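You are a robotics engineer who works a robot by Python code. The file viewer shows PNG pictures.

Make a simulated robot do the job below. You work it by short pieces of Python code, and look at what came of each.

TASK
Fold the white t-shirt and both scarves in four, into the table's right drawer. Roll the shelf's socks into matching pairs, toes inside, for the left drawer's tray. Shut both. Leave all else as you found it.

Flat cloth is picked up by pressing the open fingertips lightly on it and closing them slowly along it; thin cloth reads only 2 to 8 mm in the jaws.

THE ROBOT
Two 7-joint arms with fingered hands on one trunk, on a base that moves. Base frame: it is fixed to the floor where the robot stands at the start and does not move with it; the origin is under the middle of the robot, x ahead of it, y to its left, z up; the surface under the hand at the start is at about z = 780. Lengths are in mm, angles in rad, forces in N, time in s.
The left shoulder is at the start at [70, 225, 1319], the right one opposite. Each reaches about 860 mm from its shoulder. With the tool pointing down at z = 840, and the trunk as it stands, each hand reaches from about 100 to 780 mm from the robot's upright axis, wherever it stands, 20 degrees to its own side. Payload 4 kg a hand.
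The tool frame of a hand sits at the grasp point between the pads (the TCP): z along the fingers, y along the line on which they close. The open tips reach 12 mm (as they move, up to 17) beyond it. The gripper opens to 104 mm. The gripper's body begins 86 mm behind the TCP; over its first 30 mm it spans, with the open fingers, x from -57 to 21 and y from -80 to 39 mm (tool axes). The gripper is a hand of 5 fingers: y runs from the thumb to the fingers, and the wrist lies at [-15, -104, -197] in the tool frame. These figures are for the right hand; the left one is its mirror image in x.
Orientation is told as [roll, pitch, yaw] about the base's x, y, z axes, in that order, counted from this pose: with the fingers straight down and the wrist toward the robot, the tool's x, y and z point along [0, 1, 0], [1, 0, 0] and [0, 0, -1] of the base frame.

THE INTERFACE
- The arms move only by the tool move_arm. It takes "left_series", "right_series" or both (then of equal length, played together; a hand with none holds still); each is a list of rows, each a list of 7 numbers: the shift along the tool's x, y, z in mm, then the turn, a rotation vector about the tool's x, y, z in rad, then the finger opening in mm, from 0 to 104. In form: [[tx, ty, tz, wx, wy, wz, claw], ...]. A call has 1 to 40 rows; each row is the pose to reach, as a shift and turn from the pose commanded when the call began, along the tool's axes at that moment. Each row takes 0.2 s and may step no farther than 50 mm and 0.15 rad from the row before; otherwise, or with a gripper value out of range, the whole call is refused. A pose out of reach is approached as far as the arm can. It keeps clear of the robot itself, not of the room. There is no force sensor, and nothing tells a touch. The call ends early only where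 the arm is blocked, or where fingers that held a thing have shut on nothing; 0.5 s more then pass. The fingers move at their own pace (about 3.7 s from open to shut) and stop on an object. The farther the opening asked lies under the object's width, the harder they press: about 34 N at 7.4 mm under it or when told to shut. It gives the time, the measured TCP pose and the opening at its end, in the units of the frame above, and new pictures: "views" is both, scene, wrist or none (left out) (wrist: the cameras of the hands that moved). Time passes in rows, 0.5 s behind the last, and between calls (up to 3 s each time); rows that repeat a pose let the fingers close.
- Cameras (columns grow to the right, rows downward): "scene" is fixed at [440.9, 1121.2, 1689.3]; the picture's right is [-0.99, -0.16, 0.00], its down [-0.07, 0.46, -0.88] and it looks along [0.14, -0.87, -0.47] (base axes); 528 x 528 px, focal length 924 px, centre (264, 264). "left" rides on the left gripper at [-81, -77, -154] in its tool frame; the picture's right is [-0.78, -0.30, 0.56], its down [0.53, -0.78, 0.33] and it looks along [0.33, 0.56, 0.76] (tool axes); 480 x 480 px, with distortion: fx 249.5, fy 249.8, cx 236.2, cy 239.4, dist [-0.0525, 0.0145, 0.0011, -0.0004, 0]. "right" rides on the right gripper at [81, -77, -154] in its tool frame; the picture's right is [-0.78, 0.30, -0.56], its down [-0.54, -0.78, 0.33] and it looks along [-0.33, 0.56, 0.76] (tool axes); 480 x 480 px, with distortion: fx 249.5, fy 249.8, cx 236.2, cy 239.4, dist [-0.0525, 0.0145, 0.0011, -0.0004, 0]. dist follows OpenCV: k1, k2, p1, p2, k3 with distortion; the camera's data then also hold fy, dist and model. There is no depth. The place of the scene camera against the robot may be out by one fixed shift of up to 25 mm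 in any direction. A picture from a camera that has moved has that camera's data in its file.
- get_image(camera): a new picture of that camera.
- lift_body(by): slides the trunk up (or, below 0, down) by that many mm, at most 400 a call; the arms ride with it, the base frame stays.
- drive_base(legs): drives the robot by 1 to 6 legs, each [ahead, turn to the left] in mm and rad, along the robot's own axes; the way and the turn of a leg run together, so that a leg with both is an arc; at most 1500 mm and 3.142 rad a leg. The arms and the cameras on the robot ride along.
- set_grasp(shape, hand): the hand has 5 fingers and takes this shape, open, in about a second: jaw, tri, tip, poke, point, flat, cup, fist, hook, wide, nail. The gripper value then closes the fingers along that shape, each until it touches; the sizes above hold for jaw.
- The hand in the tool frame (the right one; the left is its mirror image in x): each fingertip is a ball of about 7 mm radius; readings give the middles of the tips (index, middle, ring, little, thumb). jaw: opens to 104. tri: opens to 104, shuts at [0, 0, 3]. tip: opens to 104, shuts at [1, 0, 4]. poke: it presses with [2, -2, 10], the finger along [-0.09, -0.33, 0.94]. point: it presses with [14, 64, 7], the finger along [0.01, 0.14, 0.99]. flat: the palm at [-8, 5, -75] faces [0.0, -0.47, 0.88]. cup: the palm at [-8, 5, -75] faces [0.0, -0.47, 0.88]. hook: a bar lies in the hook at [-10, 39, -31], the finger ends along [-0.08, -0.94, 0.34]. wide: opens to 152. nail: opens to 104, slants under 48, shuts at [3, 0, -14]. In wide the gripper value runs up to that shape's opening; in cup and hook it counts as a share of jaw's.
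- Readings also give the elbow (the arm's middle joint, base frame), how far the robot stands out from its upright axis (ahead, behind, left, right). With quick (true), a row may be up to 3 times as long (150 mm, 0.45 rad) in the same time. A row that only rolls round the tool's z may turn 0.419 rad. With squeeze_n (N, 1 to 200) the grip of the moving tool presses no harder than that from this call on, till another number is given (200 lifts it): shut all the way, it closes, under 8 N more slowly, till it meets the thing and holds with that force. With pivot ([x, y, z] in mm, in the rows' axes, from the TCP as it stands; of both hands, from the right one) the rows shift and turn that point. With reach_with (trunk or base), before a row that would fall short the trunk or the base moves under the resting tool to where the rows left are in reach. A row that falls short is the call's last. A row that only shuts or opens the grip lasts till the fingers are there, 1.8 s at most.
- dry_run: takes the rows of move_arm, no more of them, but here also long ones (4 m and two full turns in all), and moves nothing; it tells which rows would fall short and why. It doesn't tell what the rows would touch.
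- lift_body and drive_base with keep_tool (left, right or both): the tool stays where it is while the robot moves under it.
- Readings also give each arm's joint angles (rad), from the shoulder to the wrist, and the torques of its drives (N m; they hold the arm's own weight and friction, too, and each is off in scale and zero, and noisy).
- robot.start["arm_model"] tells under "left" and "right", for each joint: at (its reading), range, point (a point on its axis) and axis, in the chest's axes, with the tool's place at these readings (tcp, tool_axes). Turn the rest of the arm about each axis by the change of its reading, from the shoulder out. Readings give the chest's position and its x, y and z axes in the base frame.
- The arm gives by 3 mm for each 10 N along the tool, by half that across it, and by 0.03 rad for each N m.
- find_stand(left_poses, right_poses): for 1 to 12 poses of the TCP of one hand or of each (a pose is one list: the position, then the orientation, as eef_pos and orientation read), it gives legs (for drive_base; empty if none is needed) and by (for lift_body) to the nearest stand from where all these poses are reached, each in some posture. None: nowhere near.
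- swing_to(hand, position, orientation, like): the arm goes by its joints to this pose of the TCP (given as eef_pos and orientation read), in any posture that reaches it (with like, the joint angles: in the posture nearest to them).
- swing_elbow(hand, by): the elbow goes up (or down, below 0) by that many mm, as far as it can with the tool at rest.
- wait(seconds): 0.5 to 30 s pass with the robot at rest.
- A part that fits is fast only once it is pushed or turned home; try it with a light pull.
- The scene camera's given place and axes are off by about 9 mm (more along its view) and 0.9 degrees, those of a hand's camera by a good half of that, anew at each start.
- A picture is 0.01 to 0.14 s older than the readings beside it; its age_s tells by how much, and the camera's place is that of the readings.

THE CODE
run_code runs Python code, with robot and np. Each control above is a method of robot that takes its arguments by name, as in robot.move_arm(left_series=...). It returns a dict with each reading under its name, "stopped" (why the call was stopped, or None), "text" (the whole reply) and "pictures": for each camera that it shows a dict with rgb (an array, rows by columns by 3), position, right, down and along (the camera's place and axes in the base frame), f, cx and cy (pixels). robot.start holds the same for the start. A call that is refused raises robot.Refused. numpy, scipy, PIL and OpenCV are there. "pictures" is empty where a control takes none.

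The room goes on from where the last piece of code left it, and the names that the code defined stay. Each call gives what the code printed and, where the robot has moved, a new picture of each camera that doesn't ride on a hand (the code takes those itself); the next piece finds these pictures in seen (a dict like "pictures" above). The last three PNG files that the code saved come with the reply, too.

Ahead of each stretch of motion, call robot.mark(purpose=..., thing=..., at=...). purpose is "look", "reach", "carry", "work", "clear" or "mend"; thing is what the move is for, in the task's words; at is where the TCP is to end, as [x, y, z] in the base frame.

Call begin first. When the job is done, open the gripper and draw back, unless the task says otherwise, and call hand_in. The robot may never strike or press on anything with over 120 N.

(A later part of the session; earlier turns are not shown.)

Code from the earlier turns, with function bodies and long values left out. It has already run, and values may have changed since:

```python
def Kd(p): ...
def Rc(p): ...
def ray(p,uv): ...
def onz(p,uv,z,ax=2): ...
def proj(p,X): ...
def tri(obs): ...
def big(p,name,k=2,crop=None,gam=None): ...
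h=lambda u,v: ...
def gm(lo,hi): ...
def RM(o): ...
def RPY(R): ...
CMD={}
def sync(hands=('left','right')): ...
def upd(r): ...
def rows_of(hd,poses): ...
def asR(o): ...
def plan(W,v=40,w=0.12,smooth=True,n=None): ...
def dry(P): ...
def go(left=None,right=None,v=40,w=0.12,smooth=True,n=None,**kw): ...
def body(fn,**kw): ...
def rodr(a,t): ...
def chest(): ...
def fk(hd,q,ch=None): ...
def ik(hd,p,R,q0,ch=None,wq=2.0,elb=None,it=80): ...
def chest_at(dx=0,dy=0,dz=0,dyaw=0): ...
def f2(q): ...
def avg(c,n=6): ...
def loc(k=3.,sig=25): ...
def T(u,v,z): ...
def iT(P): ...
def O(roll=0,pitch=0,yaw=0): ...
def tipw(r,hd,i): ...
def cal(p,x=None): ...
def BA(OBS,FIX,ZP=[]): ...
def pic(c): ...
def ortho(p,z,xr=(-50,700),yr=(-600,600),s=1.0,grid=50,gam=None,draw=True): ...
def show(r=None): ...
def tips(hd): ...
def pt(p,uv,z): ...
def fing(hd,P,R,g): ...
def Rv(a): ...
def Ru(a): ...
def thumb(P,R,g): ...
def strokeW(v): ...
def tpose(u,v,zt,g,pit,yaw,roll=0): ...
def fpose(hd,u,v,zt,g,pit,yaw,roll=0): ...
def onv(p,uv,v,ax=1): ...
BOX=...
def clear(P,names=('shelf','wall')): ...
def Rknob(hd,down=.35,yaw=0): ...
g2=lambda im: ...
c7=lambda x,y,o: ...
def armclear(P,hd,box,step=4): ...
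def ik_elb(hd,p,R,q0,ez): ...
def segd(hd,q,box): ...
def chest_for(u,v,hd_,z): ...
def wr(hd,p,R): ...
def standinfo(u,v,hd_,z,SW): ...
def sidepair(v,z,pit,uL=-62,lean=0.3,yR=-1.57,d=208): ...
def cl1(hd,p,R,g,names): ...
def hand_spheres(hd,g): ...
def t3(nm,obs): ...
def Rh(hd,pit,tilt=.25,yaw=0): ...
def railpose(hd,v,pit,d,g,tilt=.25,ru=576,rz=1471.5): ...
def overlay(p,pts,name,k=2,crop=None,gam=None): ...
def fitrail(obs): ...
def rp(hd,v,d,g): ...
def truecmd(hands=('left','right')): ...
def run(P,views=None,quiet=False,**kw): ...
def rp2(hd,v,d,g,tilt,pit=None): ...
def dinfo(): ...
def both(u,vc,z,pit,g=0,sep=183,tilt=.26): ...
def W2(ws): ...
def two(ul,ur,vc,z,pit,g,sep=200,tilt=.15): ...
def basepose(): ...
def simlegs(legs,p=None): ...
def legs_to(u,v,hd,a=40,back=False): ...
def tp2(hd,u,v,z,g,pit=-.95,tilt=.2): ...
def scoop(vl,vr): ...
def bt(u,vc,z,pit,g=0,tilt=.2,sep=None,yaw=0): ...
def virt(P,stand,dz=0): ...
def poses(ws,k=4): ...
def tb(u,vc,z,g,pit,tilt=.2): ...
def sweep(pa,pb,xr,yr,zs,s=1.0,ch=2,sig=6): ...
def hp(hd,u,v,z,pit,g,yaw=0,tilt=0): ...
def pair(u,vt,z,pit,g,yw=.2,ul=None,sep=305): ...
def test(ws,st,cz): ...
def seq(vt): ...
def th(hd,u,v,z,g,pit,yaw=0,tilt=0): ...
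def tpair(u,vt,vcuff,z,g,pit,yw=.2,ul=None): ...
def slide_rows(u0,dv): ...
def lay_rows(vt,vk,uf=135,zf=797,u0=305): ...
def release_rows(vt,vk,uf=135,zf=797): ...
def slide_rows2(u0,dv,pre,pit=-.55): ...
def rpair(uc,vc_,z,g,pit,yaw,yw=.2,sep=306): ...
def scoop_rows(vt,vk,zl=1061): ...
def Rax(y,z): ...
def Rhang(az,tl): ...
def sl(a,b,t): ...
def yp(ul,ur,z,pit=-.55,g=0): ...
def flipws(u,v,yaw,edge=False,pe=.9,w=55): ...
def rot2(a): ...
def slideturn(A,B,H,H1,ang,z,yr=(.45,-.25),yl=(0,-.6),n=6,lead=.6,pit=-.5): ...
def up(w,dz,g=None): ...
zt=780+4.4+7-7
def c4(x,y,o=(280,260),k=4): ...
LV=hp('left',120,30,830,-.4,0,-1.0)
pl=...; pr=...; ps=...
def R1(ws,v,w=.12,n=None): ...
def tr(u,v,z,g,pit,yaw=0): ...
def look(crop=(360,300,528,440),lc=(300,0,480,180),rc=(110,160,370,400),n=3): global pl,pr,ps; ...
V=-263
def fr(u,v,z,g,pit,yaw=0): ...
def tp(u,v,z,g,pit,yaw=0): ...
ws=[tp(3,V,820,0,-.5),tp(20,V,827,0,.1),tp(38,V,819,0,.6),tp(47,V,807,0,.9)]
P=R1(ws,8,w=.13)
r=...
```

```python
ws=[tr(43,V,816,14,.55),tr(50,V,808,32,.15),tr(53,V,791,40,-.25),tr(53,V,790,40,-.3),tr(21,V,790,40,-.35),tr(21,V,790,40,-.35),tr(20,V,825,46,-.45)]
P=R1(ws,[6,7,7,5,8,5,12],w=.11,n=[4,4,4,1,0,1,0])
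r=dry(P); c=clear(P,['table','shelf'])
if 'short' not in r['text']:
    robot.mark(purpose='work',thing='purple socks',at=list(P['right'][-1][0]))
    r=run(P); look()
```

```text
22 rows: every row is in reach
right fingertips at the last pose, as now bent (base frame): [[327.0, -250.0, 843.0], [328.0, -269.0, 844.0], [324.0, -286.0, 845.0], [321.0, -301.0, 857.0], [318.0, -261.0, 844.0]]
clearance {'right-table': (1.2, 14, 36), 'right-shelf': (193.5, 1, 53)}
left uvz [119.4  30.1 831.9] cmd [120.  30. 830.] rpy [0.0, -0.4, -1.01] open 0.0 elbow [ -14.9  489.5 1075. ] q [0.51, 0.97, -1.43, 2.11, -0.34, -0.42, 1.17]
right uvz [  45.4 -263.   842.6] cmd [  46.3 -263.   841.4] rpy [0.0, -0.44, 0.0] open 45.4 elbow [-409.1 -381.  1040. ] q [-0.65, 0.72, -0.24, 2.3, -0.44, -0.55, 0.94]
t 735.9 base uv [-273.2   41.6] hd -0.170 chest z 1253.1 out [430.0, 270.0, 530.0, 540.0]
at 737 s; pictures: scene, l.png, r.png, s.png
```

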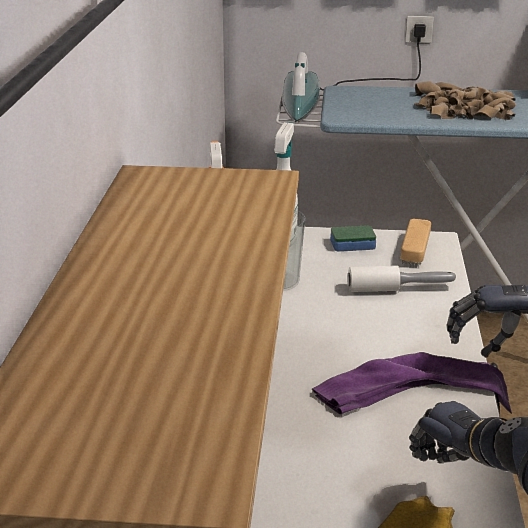

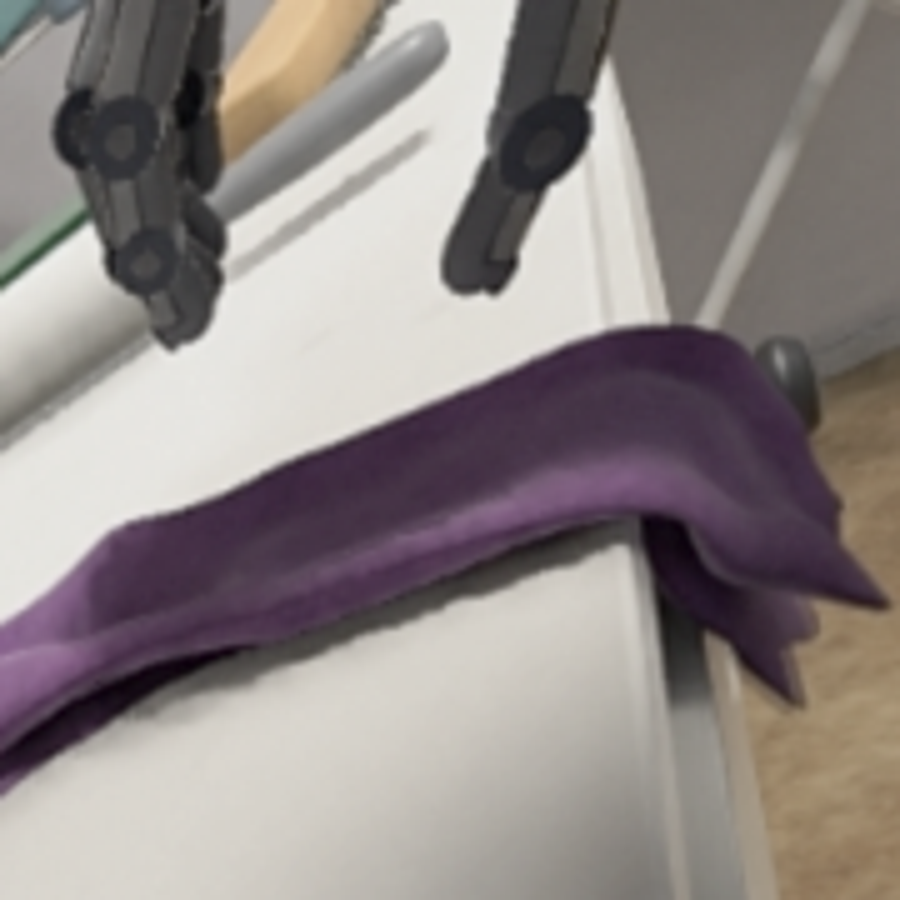

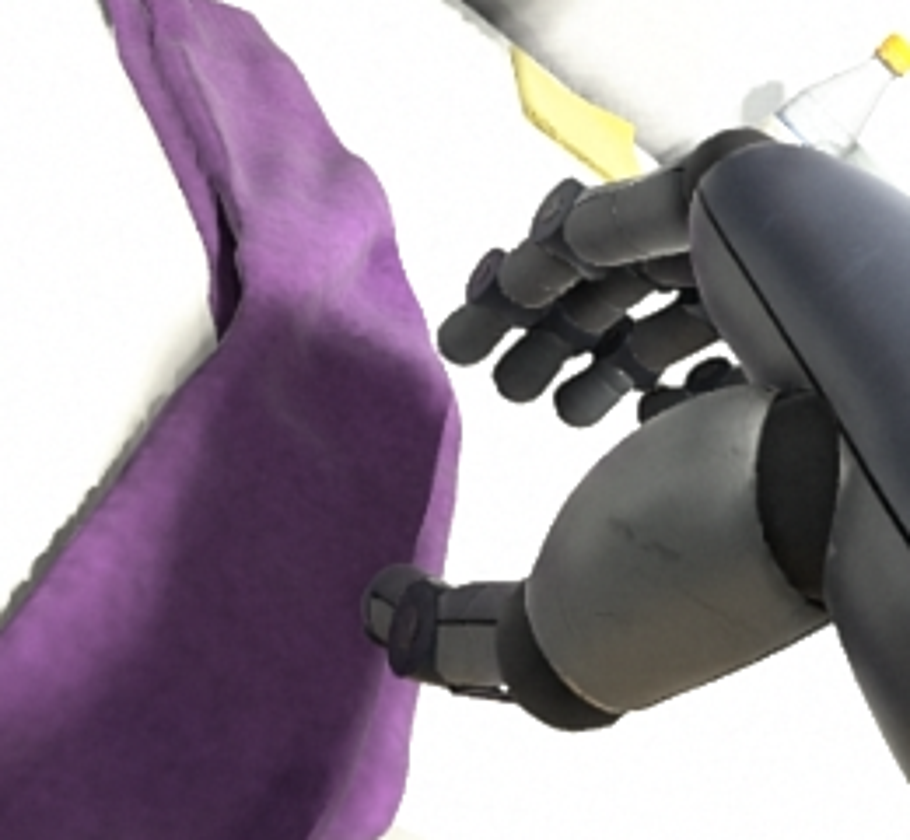

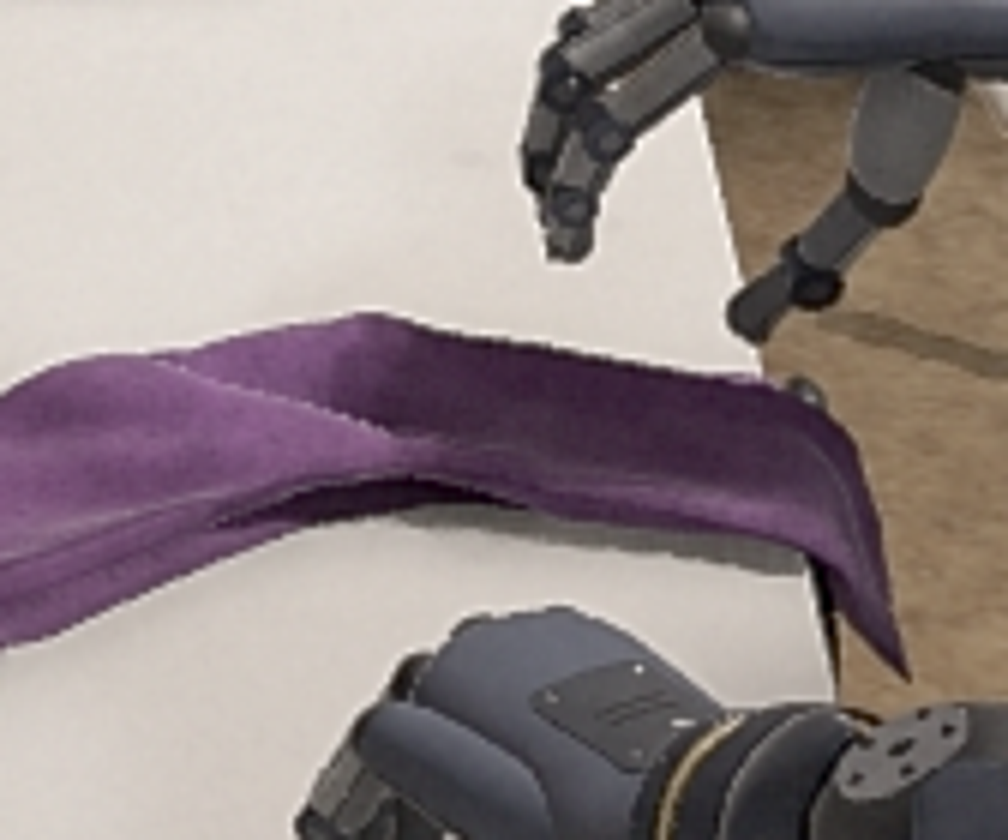

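```python
def L5(x,y,o=(300,0),k=5): return c4(x,y,o,k)
def S6(x,y,o=(360,300),k=6): return c4(x,y,o,k)
t3('upper inner',[(pl,L5(888,606)),(ps,S6(908,680))])
print([onv(pl,h(*L5(803,706)),v_).round() for v_ in(-225,-235,-245)])
print([onv(pl,h(*L5(818,636)),v_).round() for v_ in(-265,-275,-285)])
big(pr,'r.png',2)
```

```text
upper inner [ -33.9 -228.8  724. ] [0.8, 0.8]
[array([ -17., -225.,  709.]), array([ -17., -235.,  702.]), array([ -17., -245.,  695.])]
[array([ -22., -265.,  700.]), array([ -22., -275.,  693.]), array([ -22., -285.,  687.])]
at 737 s; pictures: r.png
```

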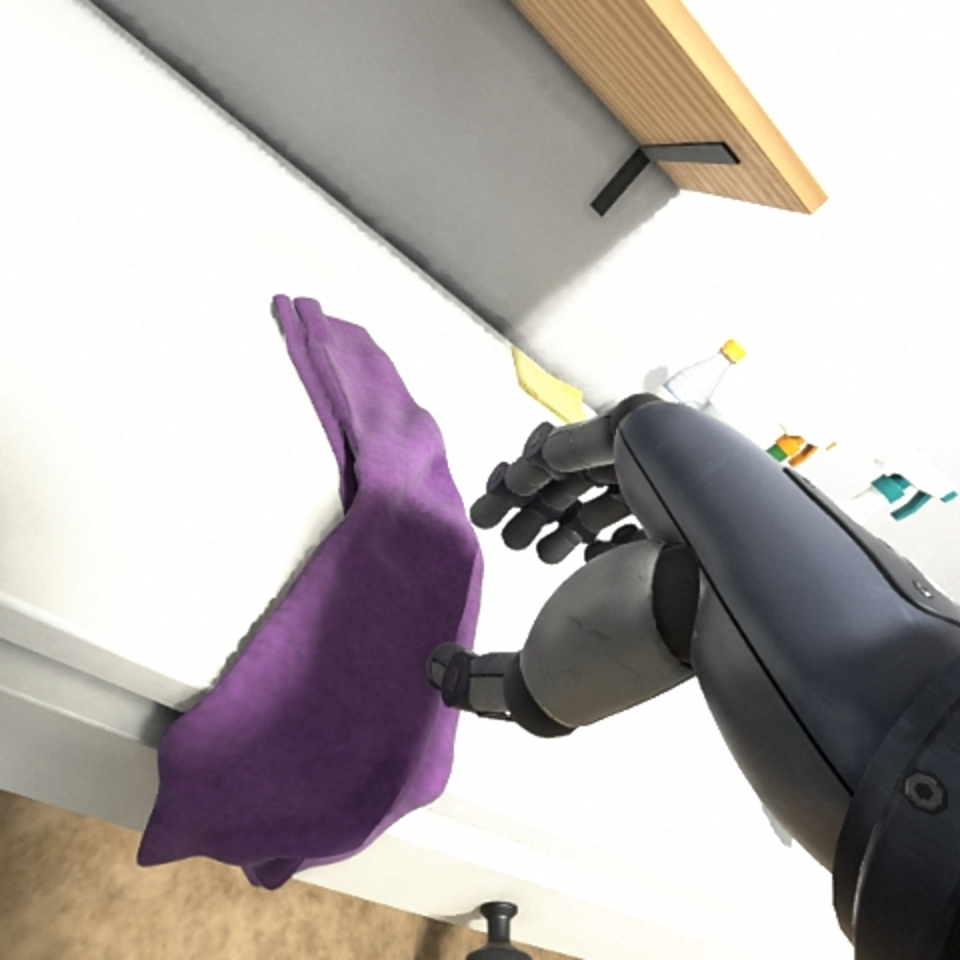

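```python
V=-259
ws=[tr(14,V,800,40,-.45),tr(14,V,784.5,40,-.45),tr(14,V,784.5,40,-.45),tr(42,V,784.5,40,-.45),tr(42,V,784.5,40,-.45),tr(36,V,815,45,-.55),tr(-50,V,812,60,-.8),tr(-64,V,745,80,-.95)]
P=R1(ws,[12,7,5,8,5,12,22,18],w=.11,n=[0,0,1,0,1,0,0,0])
r=dry(P); c=clear(P,['table','drawerR'])
if 'short' not in r['text']:
    robot.mark(purpose='mend',thing='purple socks',at=list(P['right'][-1][0]))
    r=run(P); look(crop=(280,300,528,440),lc=(300,0,480,180))
```

```text
21 rows: every row is in reach
right fingertips at the last pose, as now bent (base frame): [[252.0, -254.0, 809.0], [253.0, -271.0, 810.0], [251.0, -287.0, 812.0], [244.0, -303.0, 821.0], [216.0, -263.0, 761.0]]
clearance {'right-table': (-4.3, 10, 36), 'right-drawerR': (25.7, 10, 36)}
left uvz [119.4  30.1 831.9] cmd [120.  30. 830.] rpy [0.0, -0.4, -1.01] open 0.0 elbow [ -14.9  489.5 1075. ] q [0.5, 0.97, -1.43, 2.1, -0.34, -0.42, 1.17]
right uvz [ -38.8 -259.3  787.3] cmd [ -38.9 -259.   785.8] rpy [-0.0, -0.95, 0.0] open 82.1 elbow [-467.  -140.9 1019. ] q [-0.85, -0.05, 0.25, 1.77, -0.53, 0.79, 0.54]
t 741.3 base uv [-273.2   41.6] hd -0.170 chest z 1253.7 out [430.0, 270.0, 530.0, 370.0]
at 741 s; pictures: scene, l.png, r.png, s.png
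```

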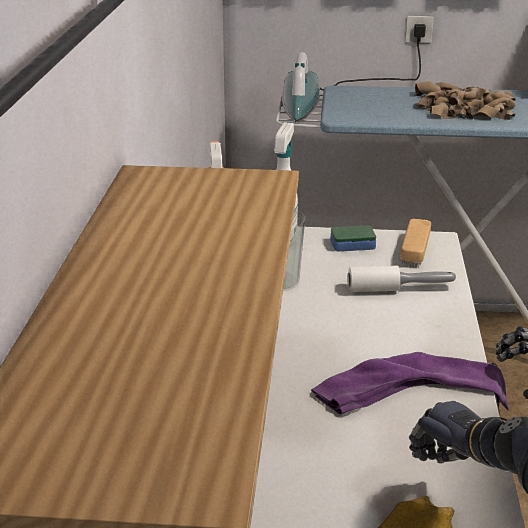

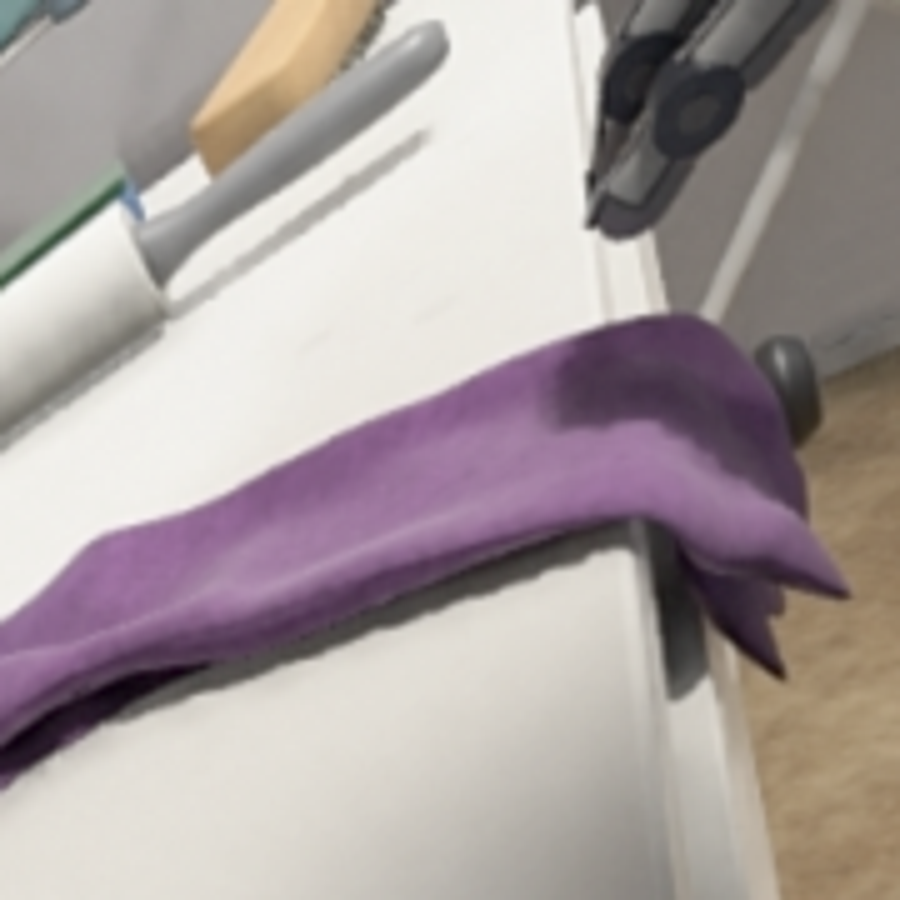

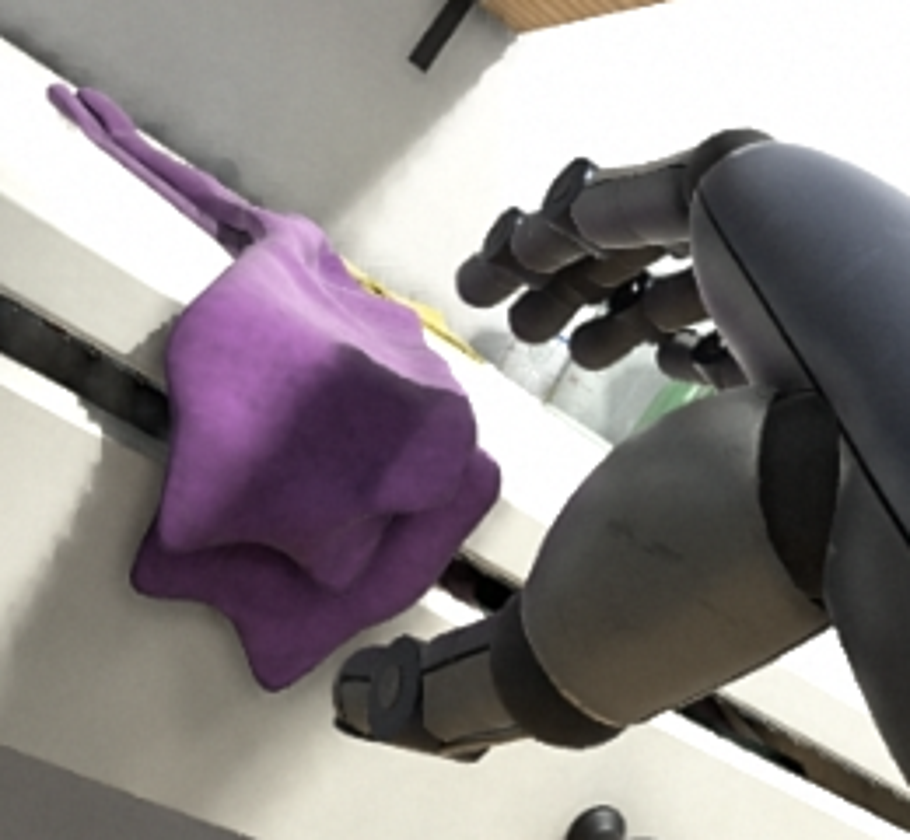

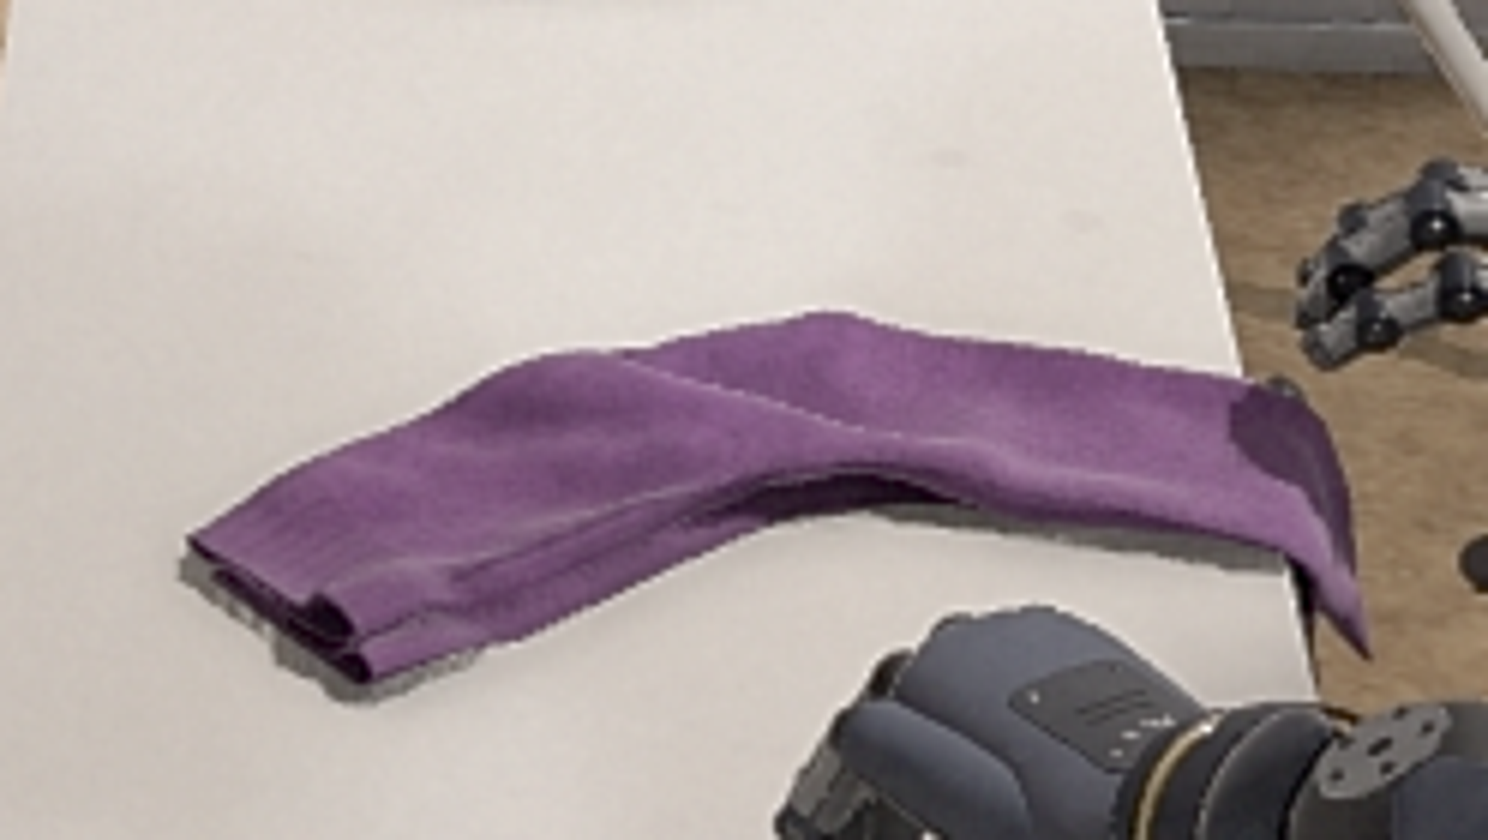

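```python
def R35(x,y,o=(110,160),k=3.5): return c4(x,y,o,k)
t3('upper inner',[(pl,L5(850,597)),(pr,R35(166,545))])
t3('lower inner',[(pl,L5(787,680)),(pr,R35(135,590))])
t3('lower mid',[(pl,L5(786,608)),(pr,R35(272,690))])
for q in[(225,610),(340,592),(280,550),(400,612),(497,470),(470,410),(170,350)]: print(q,[onv(pr,h(*R35(*q)),u_,0).round() for u_ in(-12,-25)])
```

```text
upper inner [ -27.9 -222.1  736.9] [2.1, 2.1]
lower inner [ -15.  -225.5  719. ] [1.6, 1.6]
lower mid [ -17.2 -267.2  711.6] [2.0, 2.0]
(225, 610) [array([ -12., -248.,  724.]), array([ -25., -244.,  730.])]
(340, 592) [array([ -12., -271.,  741.]), array([ -25., -264.,  746.])]
(280, 550) [array([ -12., -251.,  743.]), array([ -25., -246.,  748.])]
(400, 612) [array([ -12., -288.,  743.]), array([ -25., -280.,  748.])]
(497, 470) [array([ -12., -288.,  787.]), array([ -25., -280.,  789.])]
(470, 410) [array([ -12., -272.,  796.]), array([ -25., -266.,  798.])]
(170, 350) [array([ -12., -203.,  772.]), array([ -25., -201.,  775.])]
at 741 s; pictures: none, as the robot has not moved
```

```python
V=-249
ws=[tr(-48,V,713,98,-1.0),tr(-7,V,712,100,-1.0),tr(-12,V,722,96,-1.0),tr(-25,V,736,84,-1.0),tr(-34,V,753,66,-1.0),tr(-31,V,769,46,-1.0),tr(-17,V,778,28,-.97),tr(-11,V,784,12,-.95),tr(-10,V,786,0,-.95),tr(-10,V,786,0,-.95)]
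P=R1(ws,[12,11,7,7,7,7,6,5,5,5],n=[0,0,1,2,3,3,3,3,3,2])
r=dry(P); c=clear(P,['table','drawerR','knobR2'])
if 'short' not in r['text']:
    robot.mark(purpose='reach',thing='purple socks',at=list(P['right'][-1][0]))
    r=run(P); look()
```

```text
28 rows: every row is in reach
right fingertips at the last pose, as now bent (base frame): [[292.0, -241.0, 832.0], [293.0, -258.0, 832.0], [291.0, -275.0, 834.0], [281.0, -291.0, 843.0], [236.0, -251.0, 755.0]]
clearance {'right-table': (2.8, 24, 36), 'right-drawerR': (3.0, 7, 36), 'right-knobR2': (109.7, 26, 27)}
left uvz [119.3  30.1 831.9] cmd [120.  30. 830.] rpy [0.0, -0.4, -1.01] open 0.0 elbow [ -14.9  489.5 1075. ] q [0.5, 0.97, -1.43, 2.11, -0.34, -0.42, 1.17]
right uvz [  -7.5 -249.   795.4] cmd [  -8.1 -249.   794.3] rpy [-0.01, -0.95, 0.0] open 6.3 elbow [-470.7 -214.9 1018. ] q [-0.83, 0.19, -0.01, 1.82, -0.04, 0.62, 0.14]
t 747.4 base uv [-273.2   41.6] hd -0.170 chest z 1253.2 out [430.0, 270.0, 530.0, 360.0]
at 747 s; pictures: scene, l.png, r.png, s.png
```

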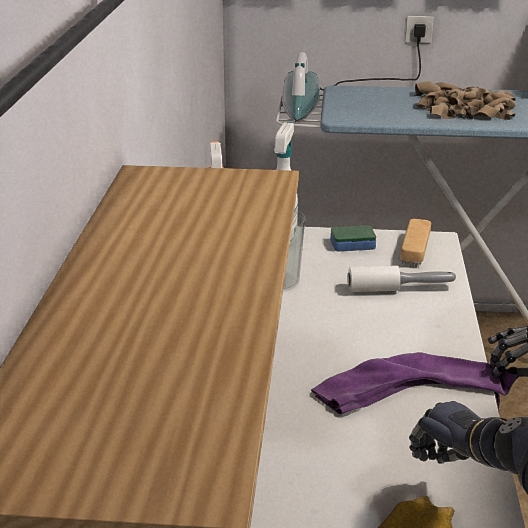

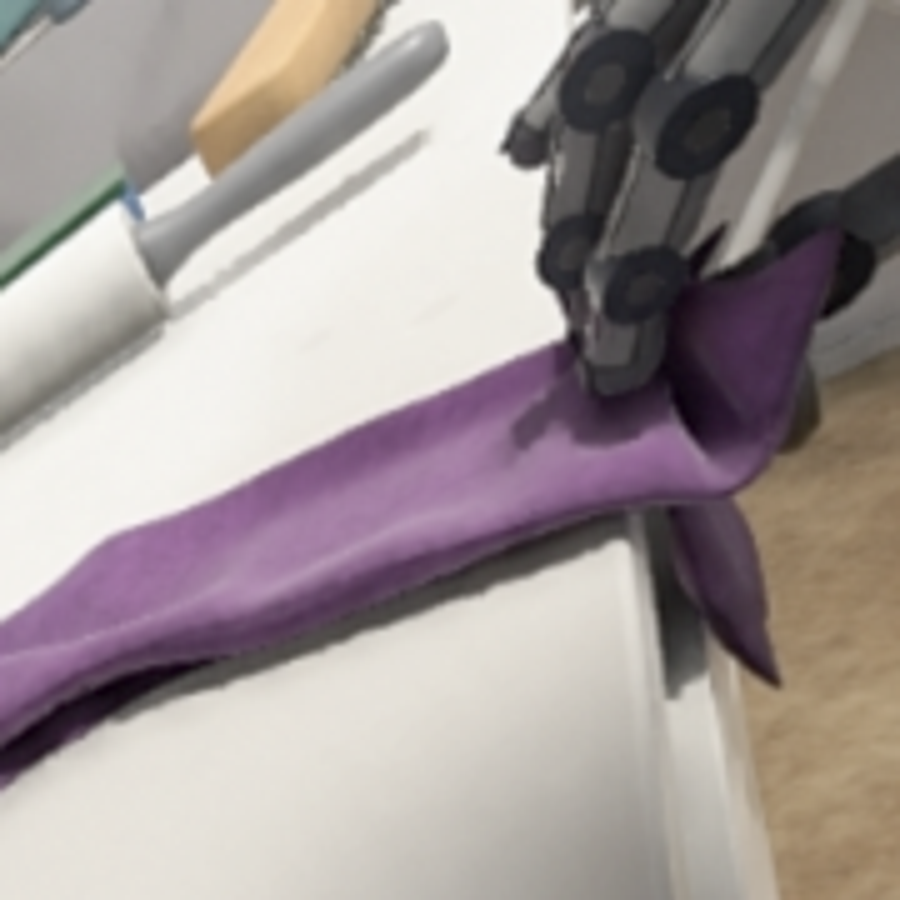

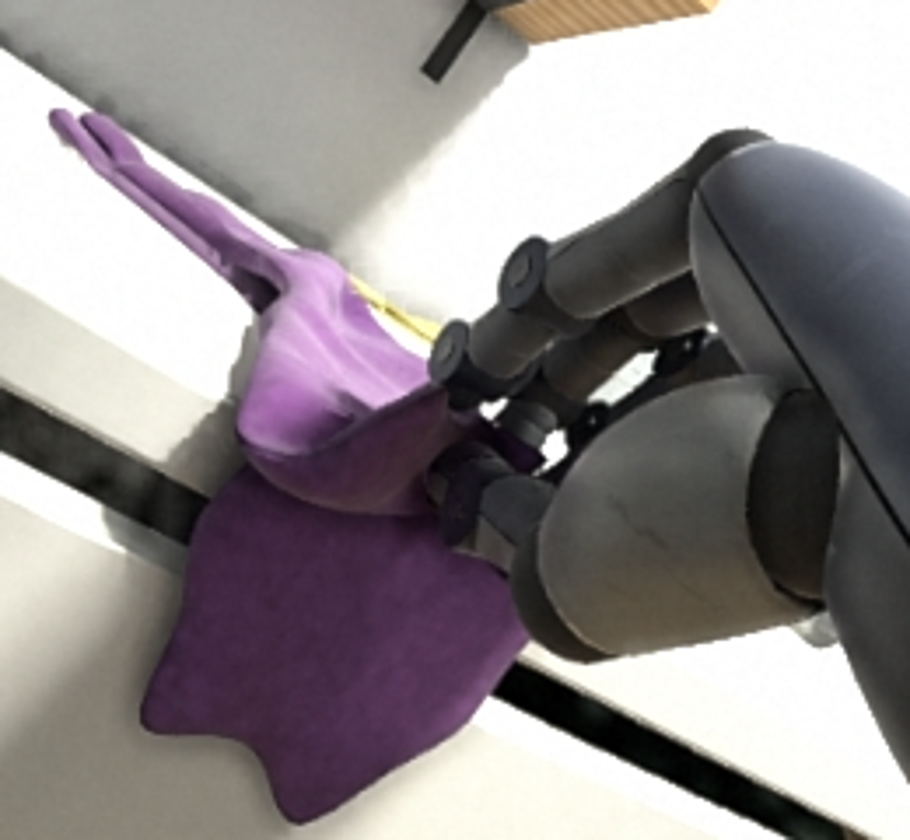

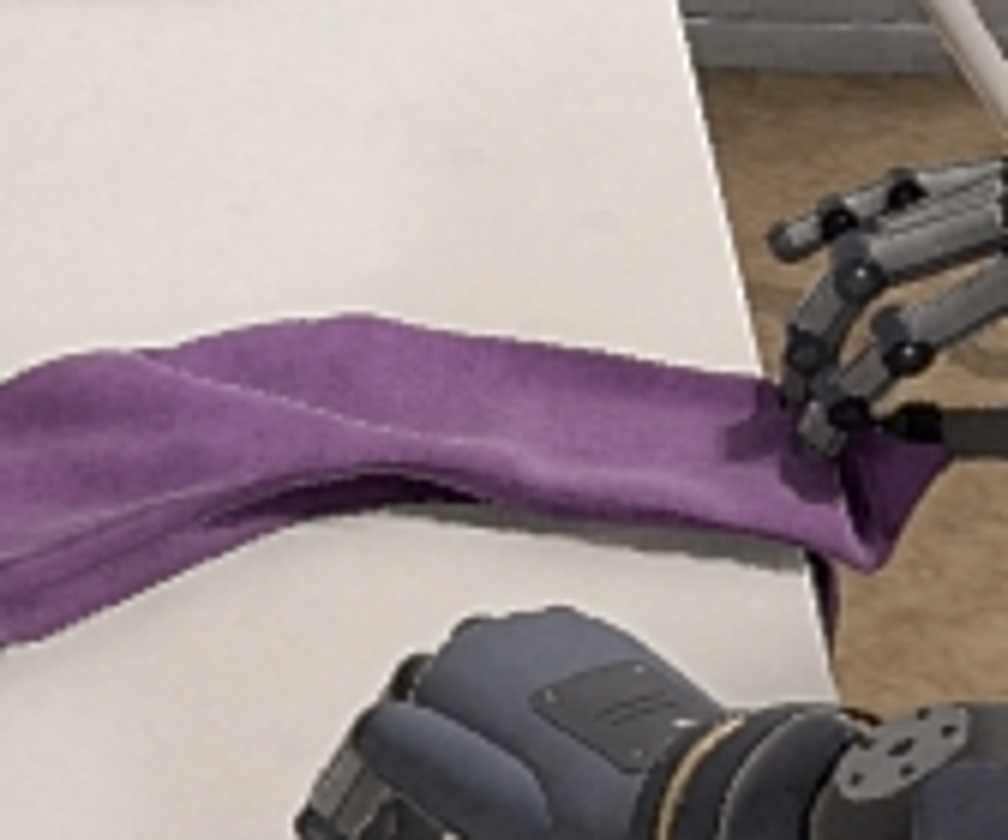

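```python
a=pt(ps,(310,391),790);b=pt(ps,(342,412),785);print(a,b)
m=(a+b)[:2]/2; e=(a-b)[:2]/np.linalg.norm((a-b)[:2]); B=m+28*np.array([e[1],-e[0]]); print(B)
def tl(u,v,z,g=0,pit=-.5,yaw=-.95): return th('left',u,v,z,g,pit,yaw)
ws=[{'right':tr(-16,V,778,30,-.95),'left':hp('left',190,-50,850,-.45,0,-.97)},{'right':tr(-50,V,762,60,-.95),'left':tl(*B,825)},{'right':tr(-62,V,750,74,-.95),'left':tl(*B,zt)},{'right':tr(-62,V,750,74,-.95),'left':tl(*B,zt)},{'right':tr(-62,V,750,74,-.95),'left':tl(B[0]+34,B[1]+2,zt)}]
P=plan(W2(ws),v=[24,24,9,5,7],n=[5,5,3,1,0])
r=dry(P); c=clear(P,['table','shelf'])
if 'short' not in r['text']:
    robot.mark(purpose='mend',thing='purple socks',at=list(P['left'][-1][0]))
    r=run(P); look(crop=(280,300,528,440),lc=(200,100,480,380))
```

```text
[ 319.2 -170.   790. ] [ 263.9 -122.1  785. ]
[ 273.2 -167.2]
22 rows: every row is in reach
left fingertips at the last pose, as now bent (base frame): [[570.0, -153.0, 792.0], [583.0, -141.0, 791.0], [596.0, -130.0, 796.0], [605.0, -117.0, 807.0], [571.0, -141.0, 789.0]]
right fingertips at the last pose, as now bent (base frame): [[237.0, -242.0, 794.0], [240.0, -263.0, 796.0], [237.0, -278.0, 794.0], [247.0, -293.0, 828.0], [229.0, -253.0, 788.0]]
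clearance {'left-table': (-4.4, 22, 36), 'left-shelf': (145.5, 10, 35), 'right-table': (2.9, 1, 36), 'right-shelf': (419.8, 6, 2), 'hands': (175.4, 16)}
left uvz [ 309.8 -169.8  794.3] cmd [ 310.3 -169.5  791. ] rpy [0.0, -0.5, -0.95] open 0.0 elbow [  78.4  265.8 1022. ] q [0.78, 0.23, -1.38, 1.15, -0.17, -0.18, 1.1]
right uvz [ -38.6 -249.6  789.3] cmd [ -38.6 -249.   788.4] rpy [-0.01, -0.95, 0.0] open 72.8 elbow [-484.6 -213.8 1032. ] q [-0.89, 0.19, 0.01, 1.79, -0.04, 0.7, 0.13]
t 752.3 base uv [-273.2   41.6] hd -0.170 chest z 1253.3 out [640.0, 270.0, 330.0, 370.0]
at 754 s; pictures: scene, l.png, r.png, s.png
```

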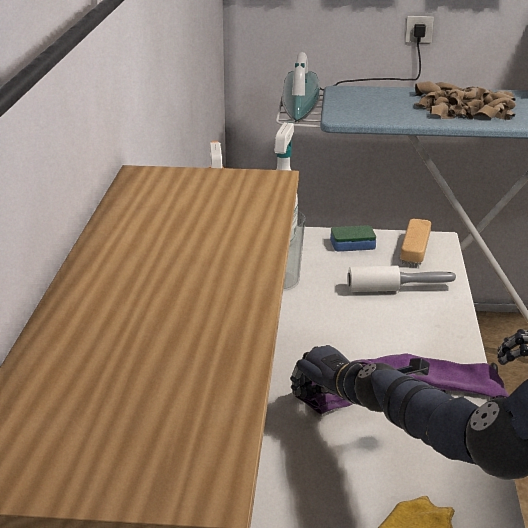

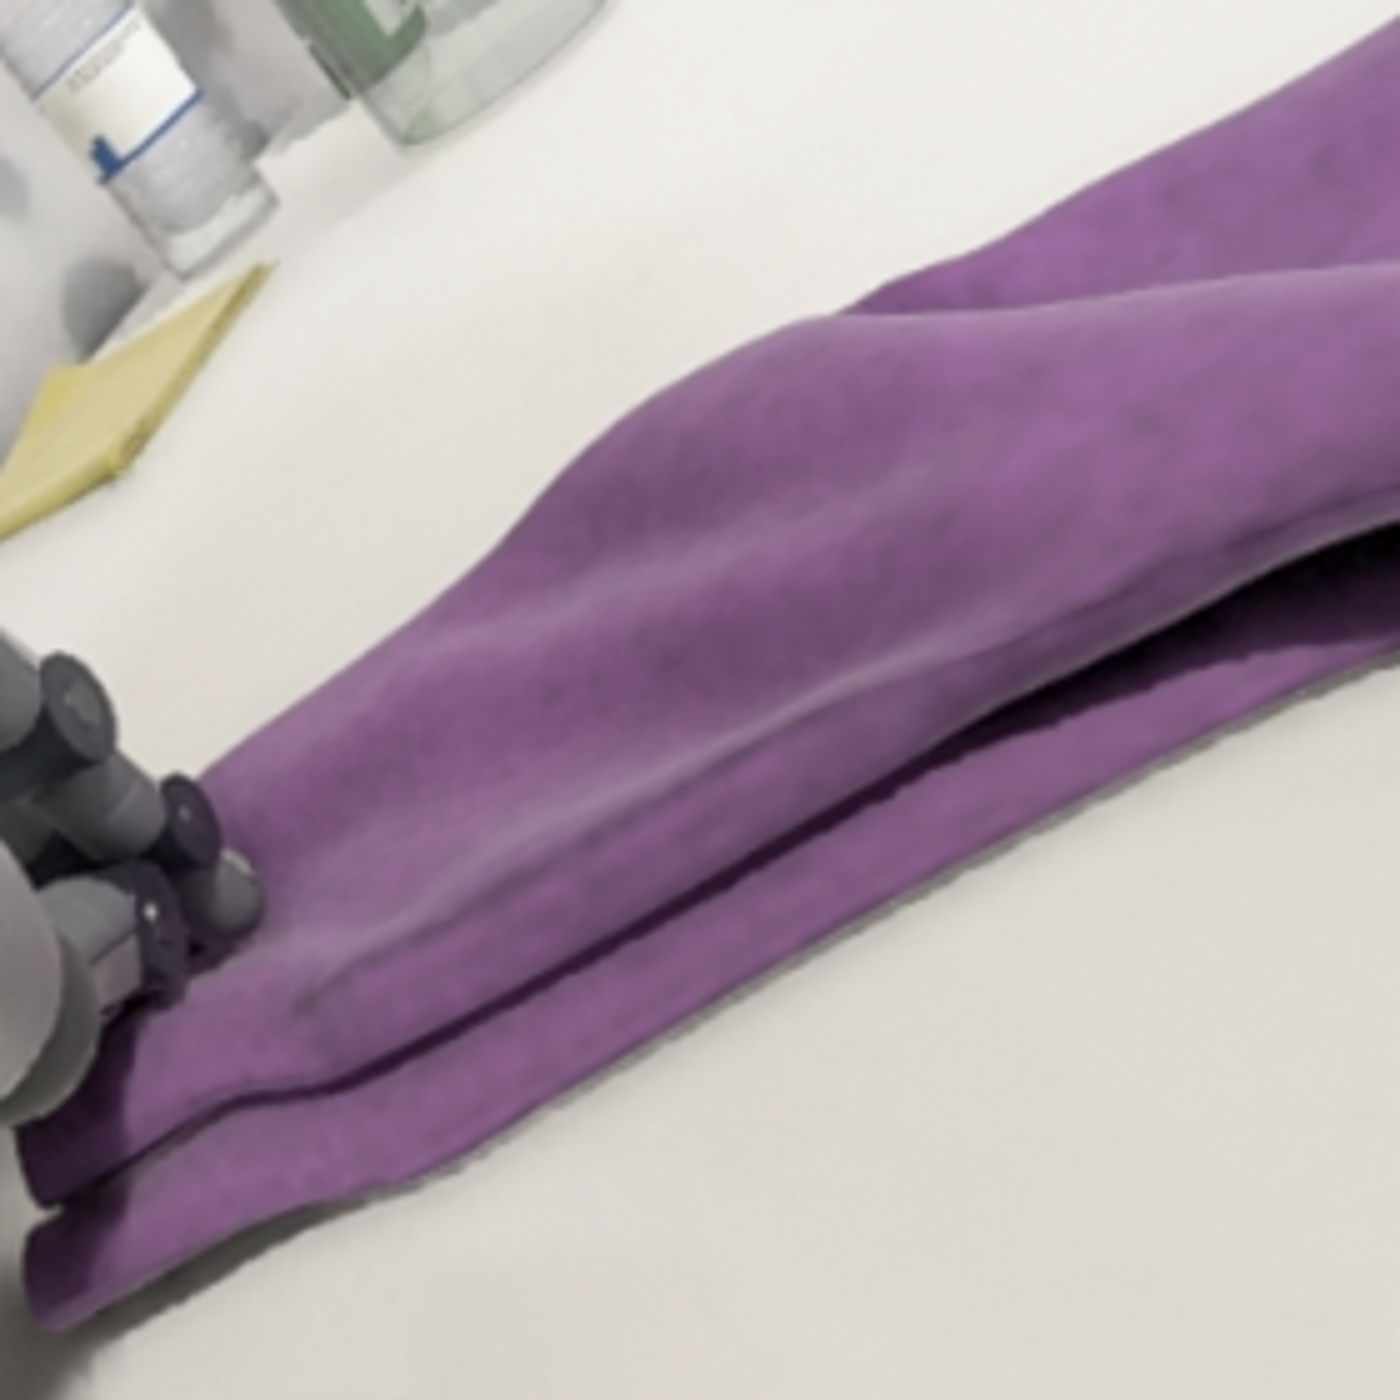

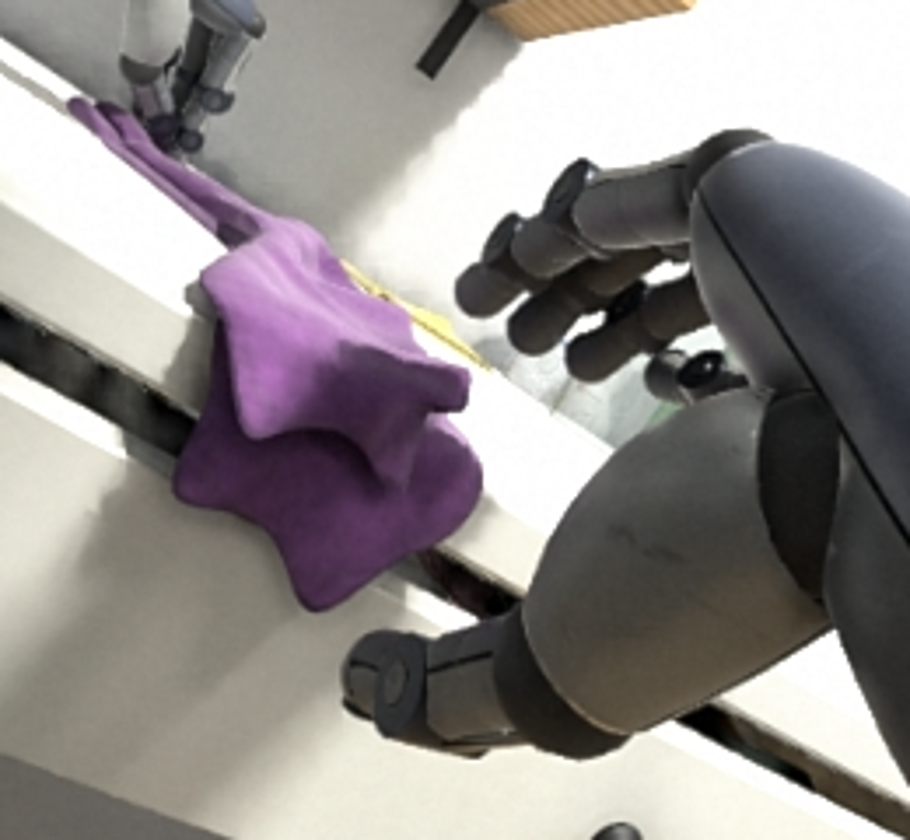

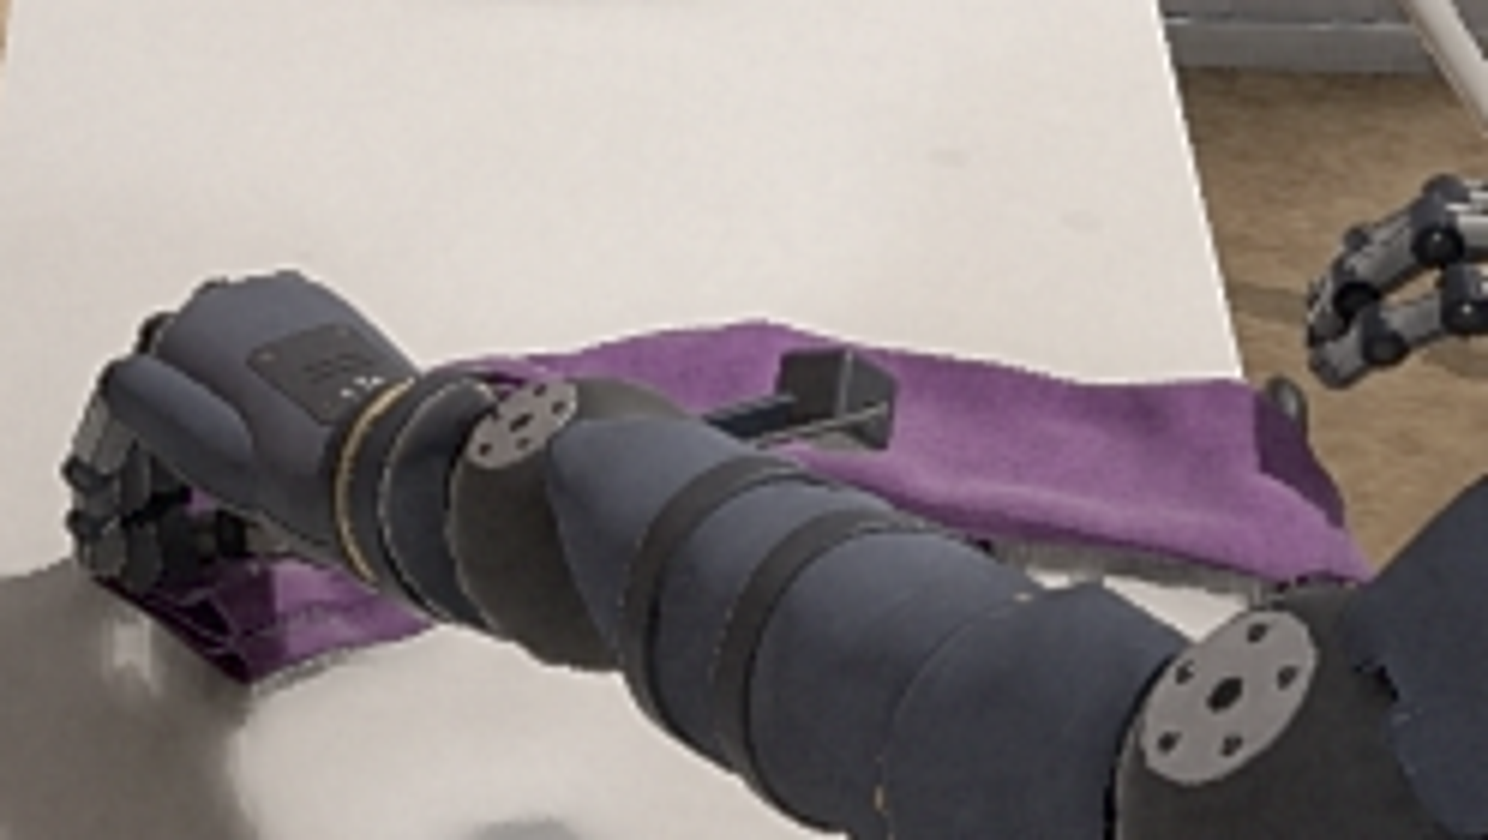

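```python
for q in[(178,495),(255,522),(315,610),(250,437),(330,430),(390,485)]: print(q,[onv(pr,h(*R35(*q)),u_,0).round() for u_ in(-12,-25)])
V=-248
l0=(CMD['left'][0]+[0,0,30],CMD['left'][1],0)
WR=[tr(-45,V,726,90,-.98),tr(-6,V,724,92,-.98),tr(-7,V,742,76,-.97),tr(-9,V,760,58,-.95),tr(-9,V,776,38,-.95),tr(-7,V,787,18,-.95),tr(-6,V,789,0,-.95),tr(-6,V,789,0,-.95)]
WL=[l0,hp('left',215,-70,850,-.45,0,-.97),LV,LV,LV,LV,LV,LV]
P=plan({'right':WR,'left':WL},v=[12,30,30,7,6,6,5,5],n=[3,4,4,3,4,4,4,2])
r=dry(P); c=clear(P,['table','drawerR','knobR2'])
if 'short' not in r['text']:
    robot.mark(purpose='reach',thing='purple socks',at=list(P['right'][-1][0]))
    r=run(P); look()
```

```text
(178, 495) [array([ -12., -213.,  745.]), array([ -25., -210.,  750.])]
(255, 522) [array([ -12., -232.,  748.]), array([ -25., -228.,  753.])]
(315, 610) [array([ -12., -258.,  736.]), array([ -25., -252.,  741.])]
(250, 437) [array([ -12., -220.,  765.]), array([ -25., -216.,  769.])]
(330, 430) [array([ -12., -235.,  776.]), array([ -25., -230.,  779.])]
(390, 485) [array([ -12., -256.,  772.]), array([ -25., -250.,  775.])]
30 rows: every row is in reach
left fingertips at the last pose, as now bent (base frame): [[363.0, 36.0, 828.0], [380.0, 45.0, 829.0], [390.0, 56.0, 832.0], [400.0, 67.0, 843.0], [371.0, 41.0, 833.0]]
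right fingertips at the last pose, as now bent (base frame): [[294.0, -240.0, 832.0], [295.0, -257.0, 832.0], [294.0, -274.0, 834.0], [283.0, -289.0, 840.0], [242.0, -250.0, 761.0]]
clearance {'right-table': (-0.3, 22, 36), 'right-drawerR': (0.8, 9, 36), 'right-knobR2': (112.6, 30, 27), 'left-table': (6.5, 1, 36), 'left-drawerR': (36.5, 1, 36), 'left-knobR2': (336.9, 1, 54), 'hands': (197.4, 4)}
left uvz [119.2  29.9 831.5] cmd [120.  30. 830.] rpy [0.0, -0.41, -1.0] open 0.0 elbow [ -10.9  489.2 1078. ] q [0.53, 0.97, -1.46, 2.1, -0.39, -0.42, 1.24]
right uvz [  -3.9 -248.   798.5] cmd [  -4.1 -248.   797.3] rpy [0.0, -0.94, -0.0] open 8.2 elbow [-470.7 -214.9 1017. ] q [-0.83, 0.19, -0.01, 1.83, -0.04, 0.59, 0.14]
t 762.8 base uv [-273.2   41.6] hd -0.170 chest z 1253.3 out [430.0, 270.0, 530.0, 360.0]
at 763 s; pictures: scene, l.png, r.png, s.png
```

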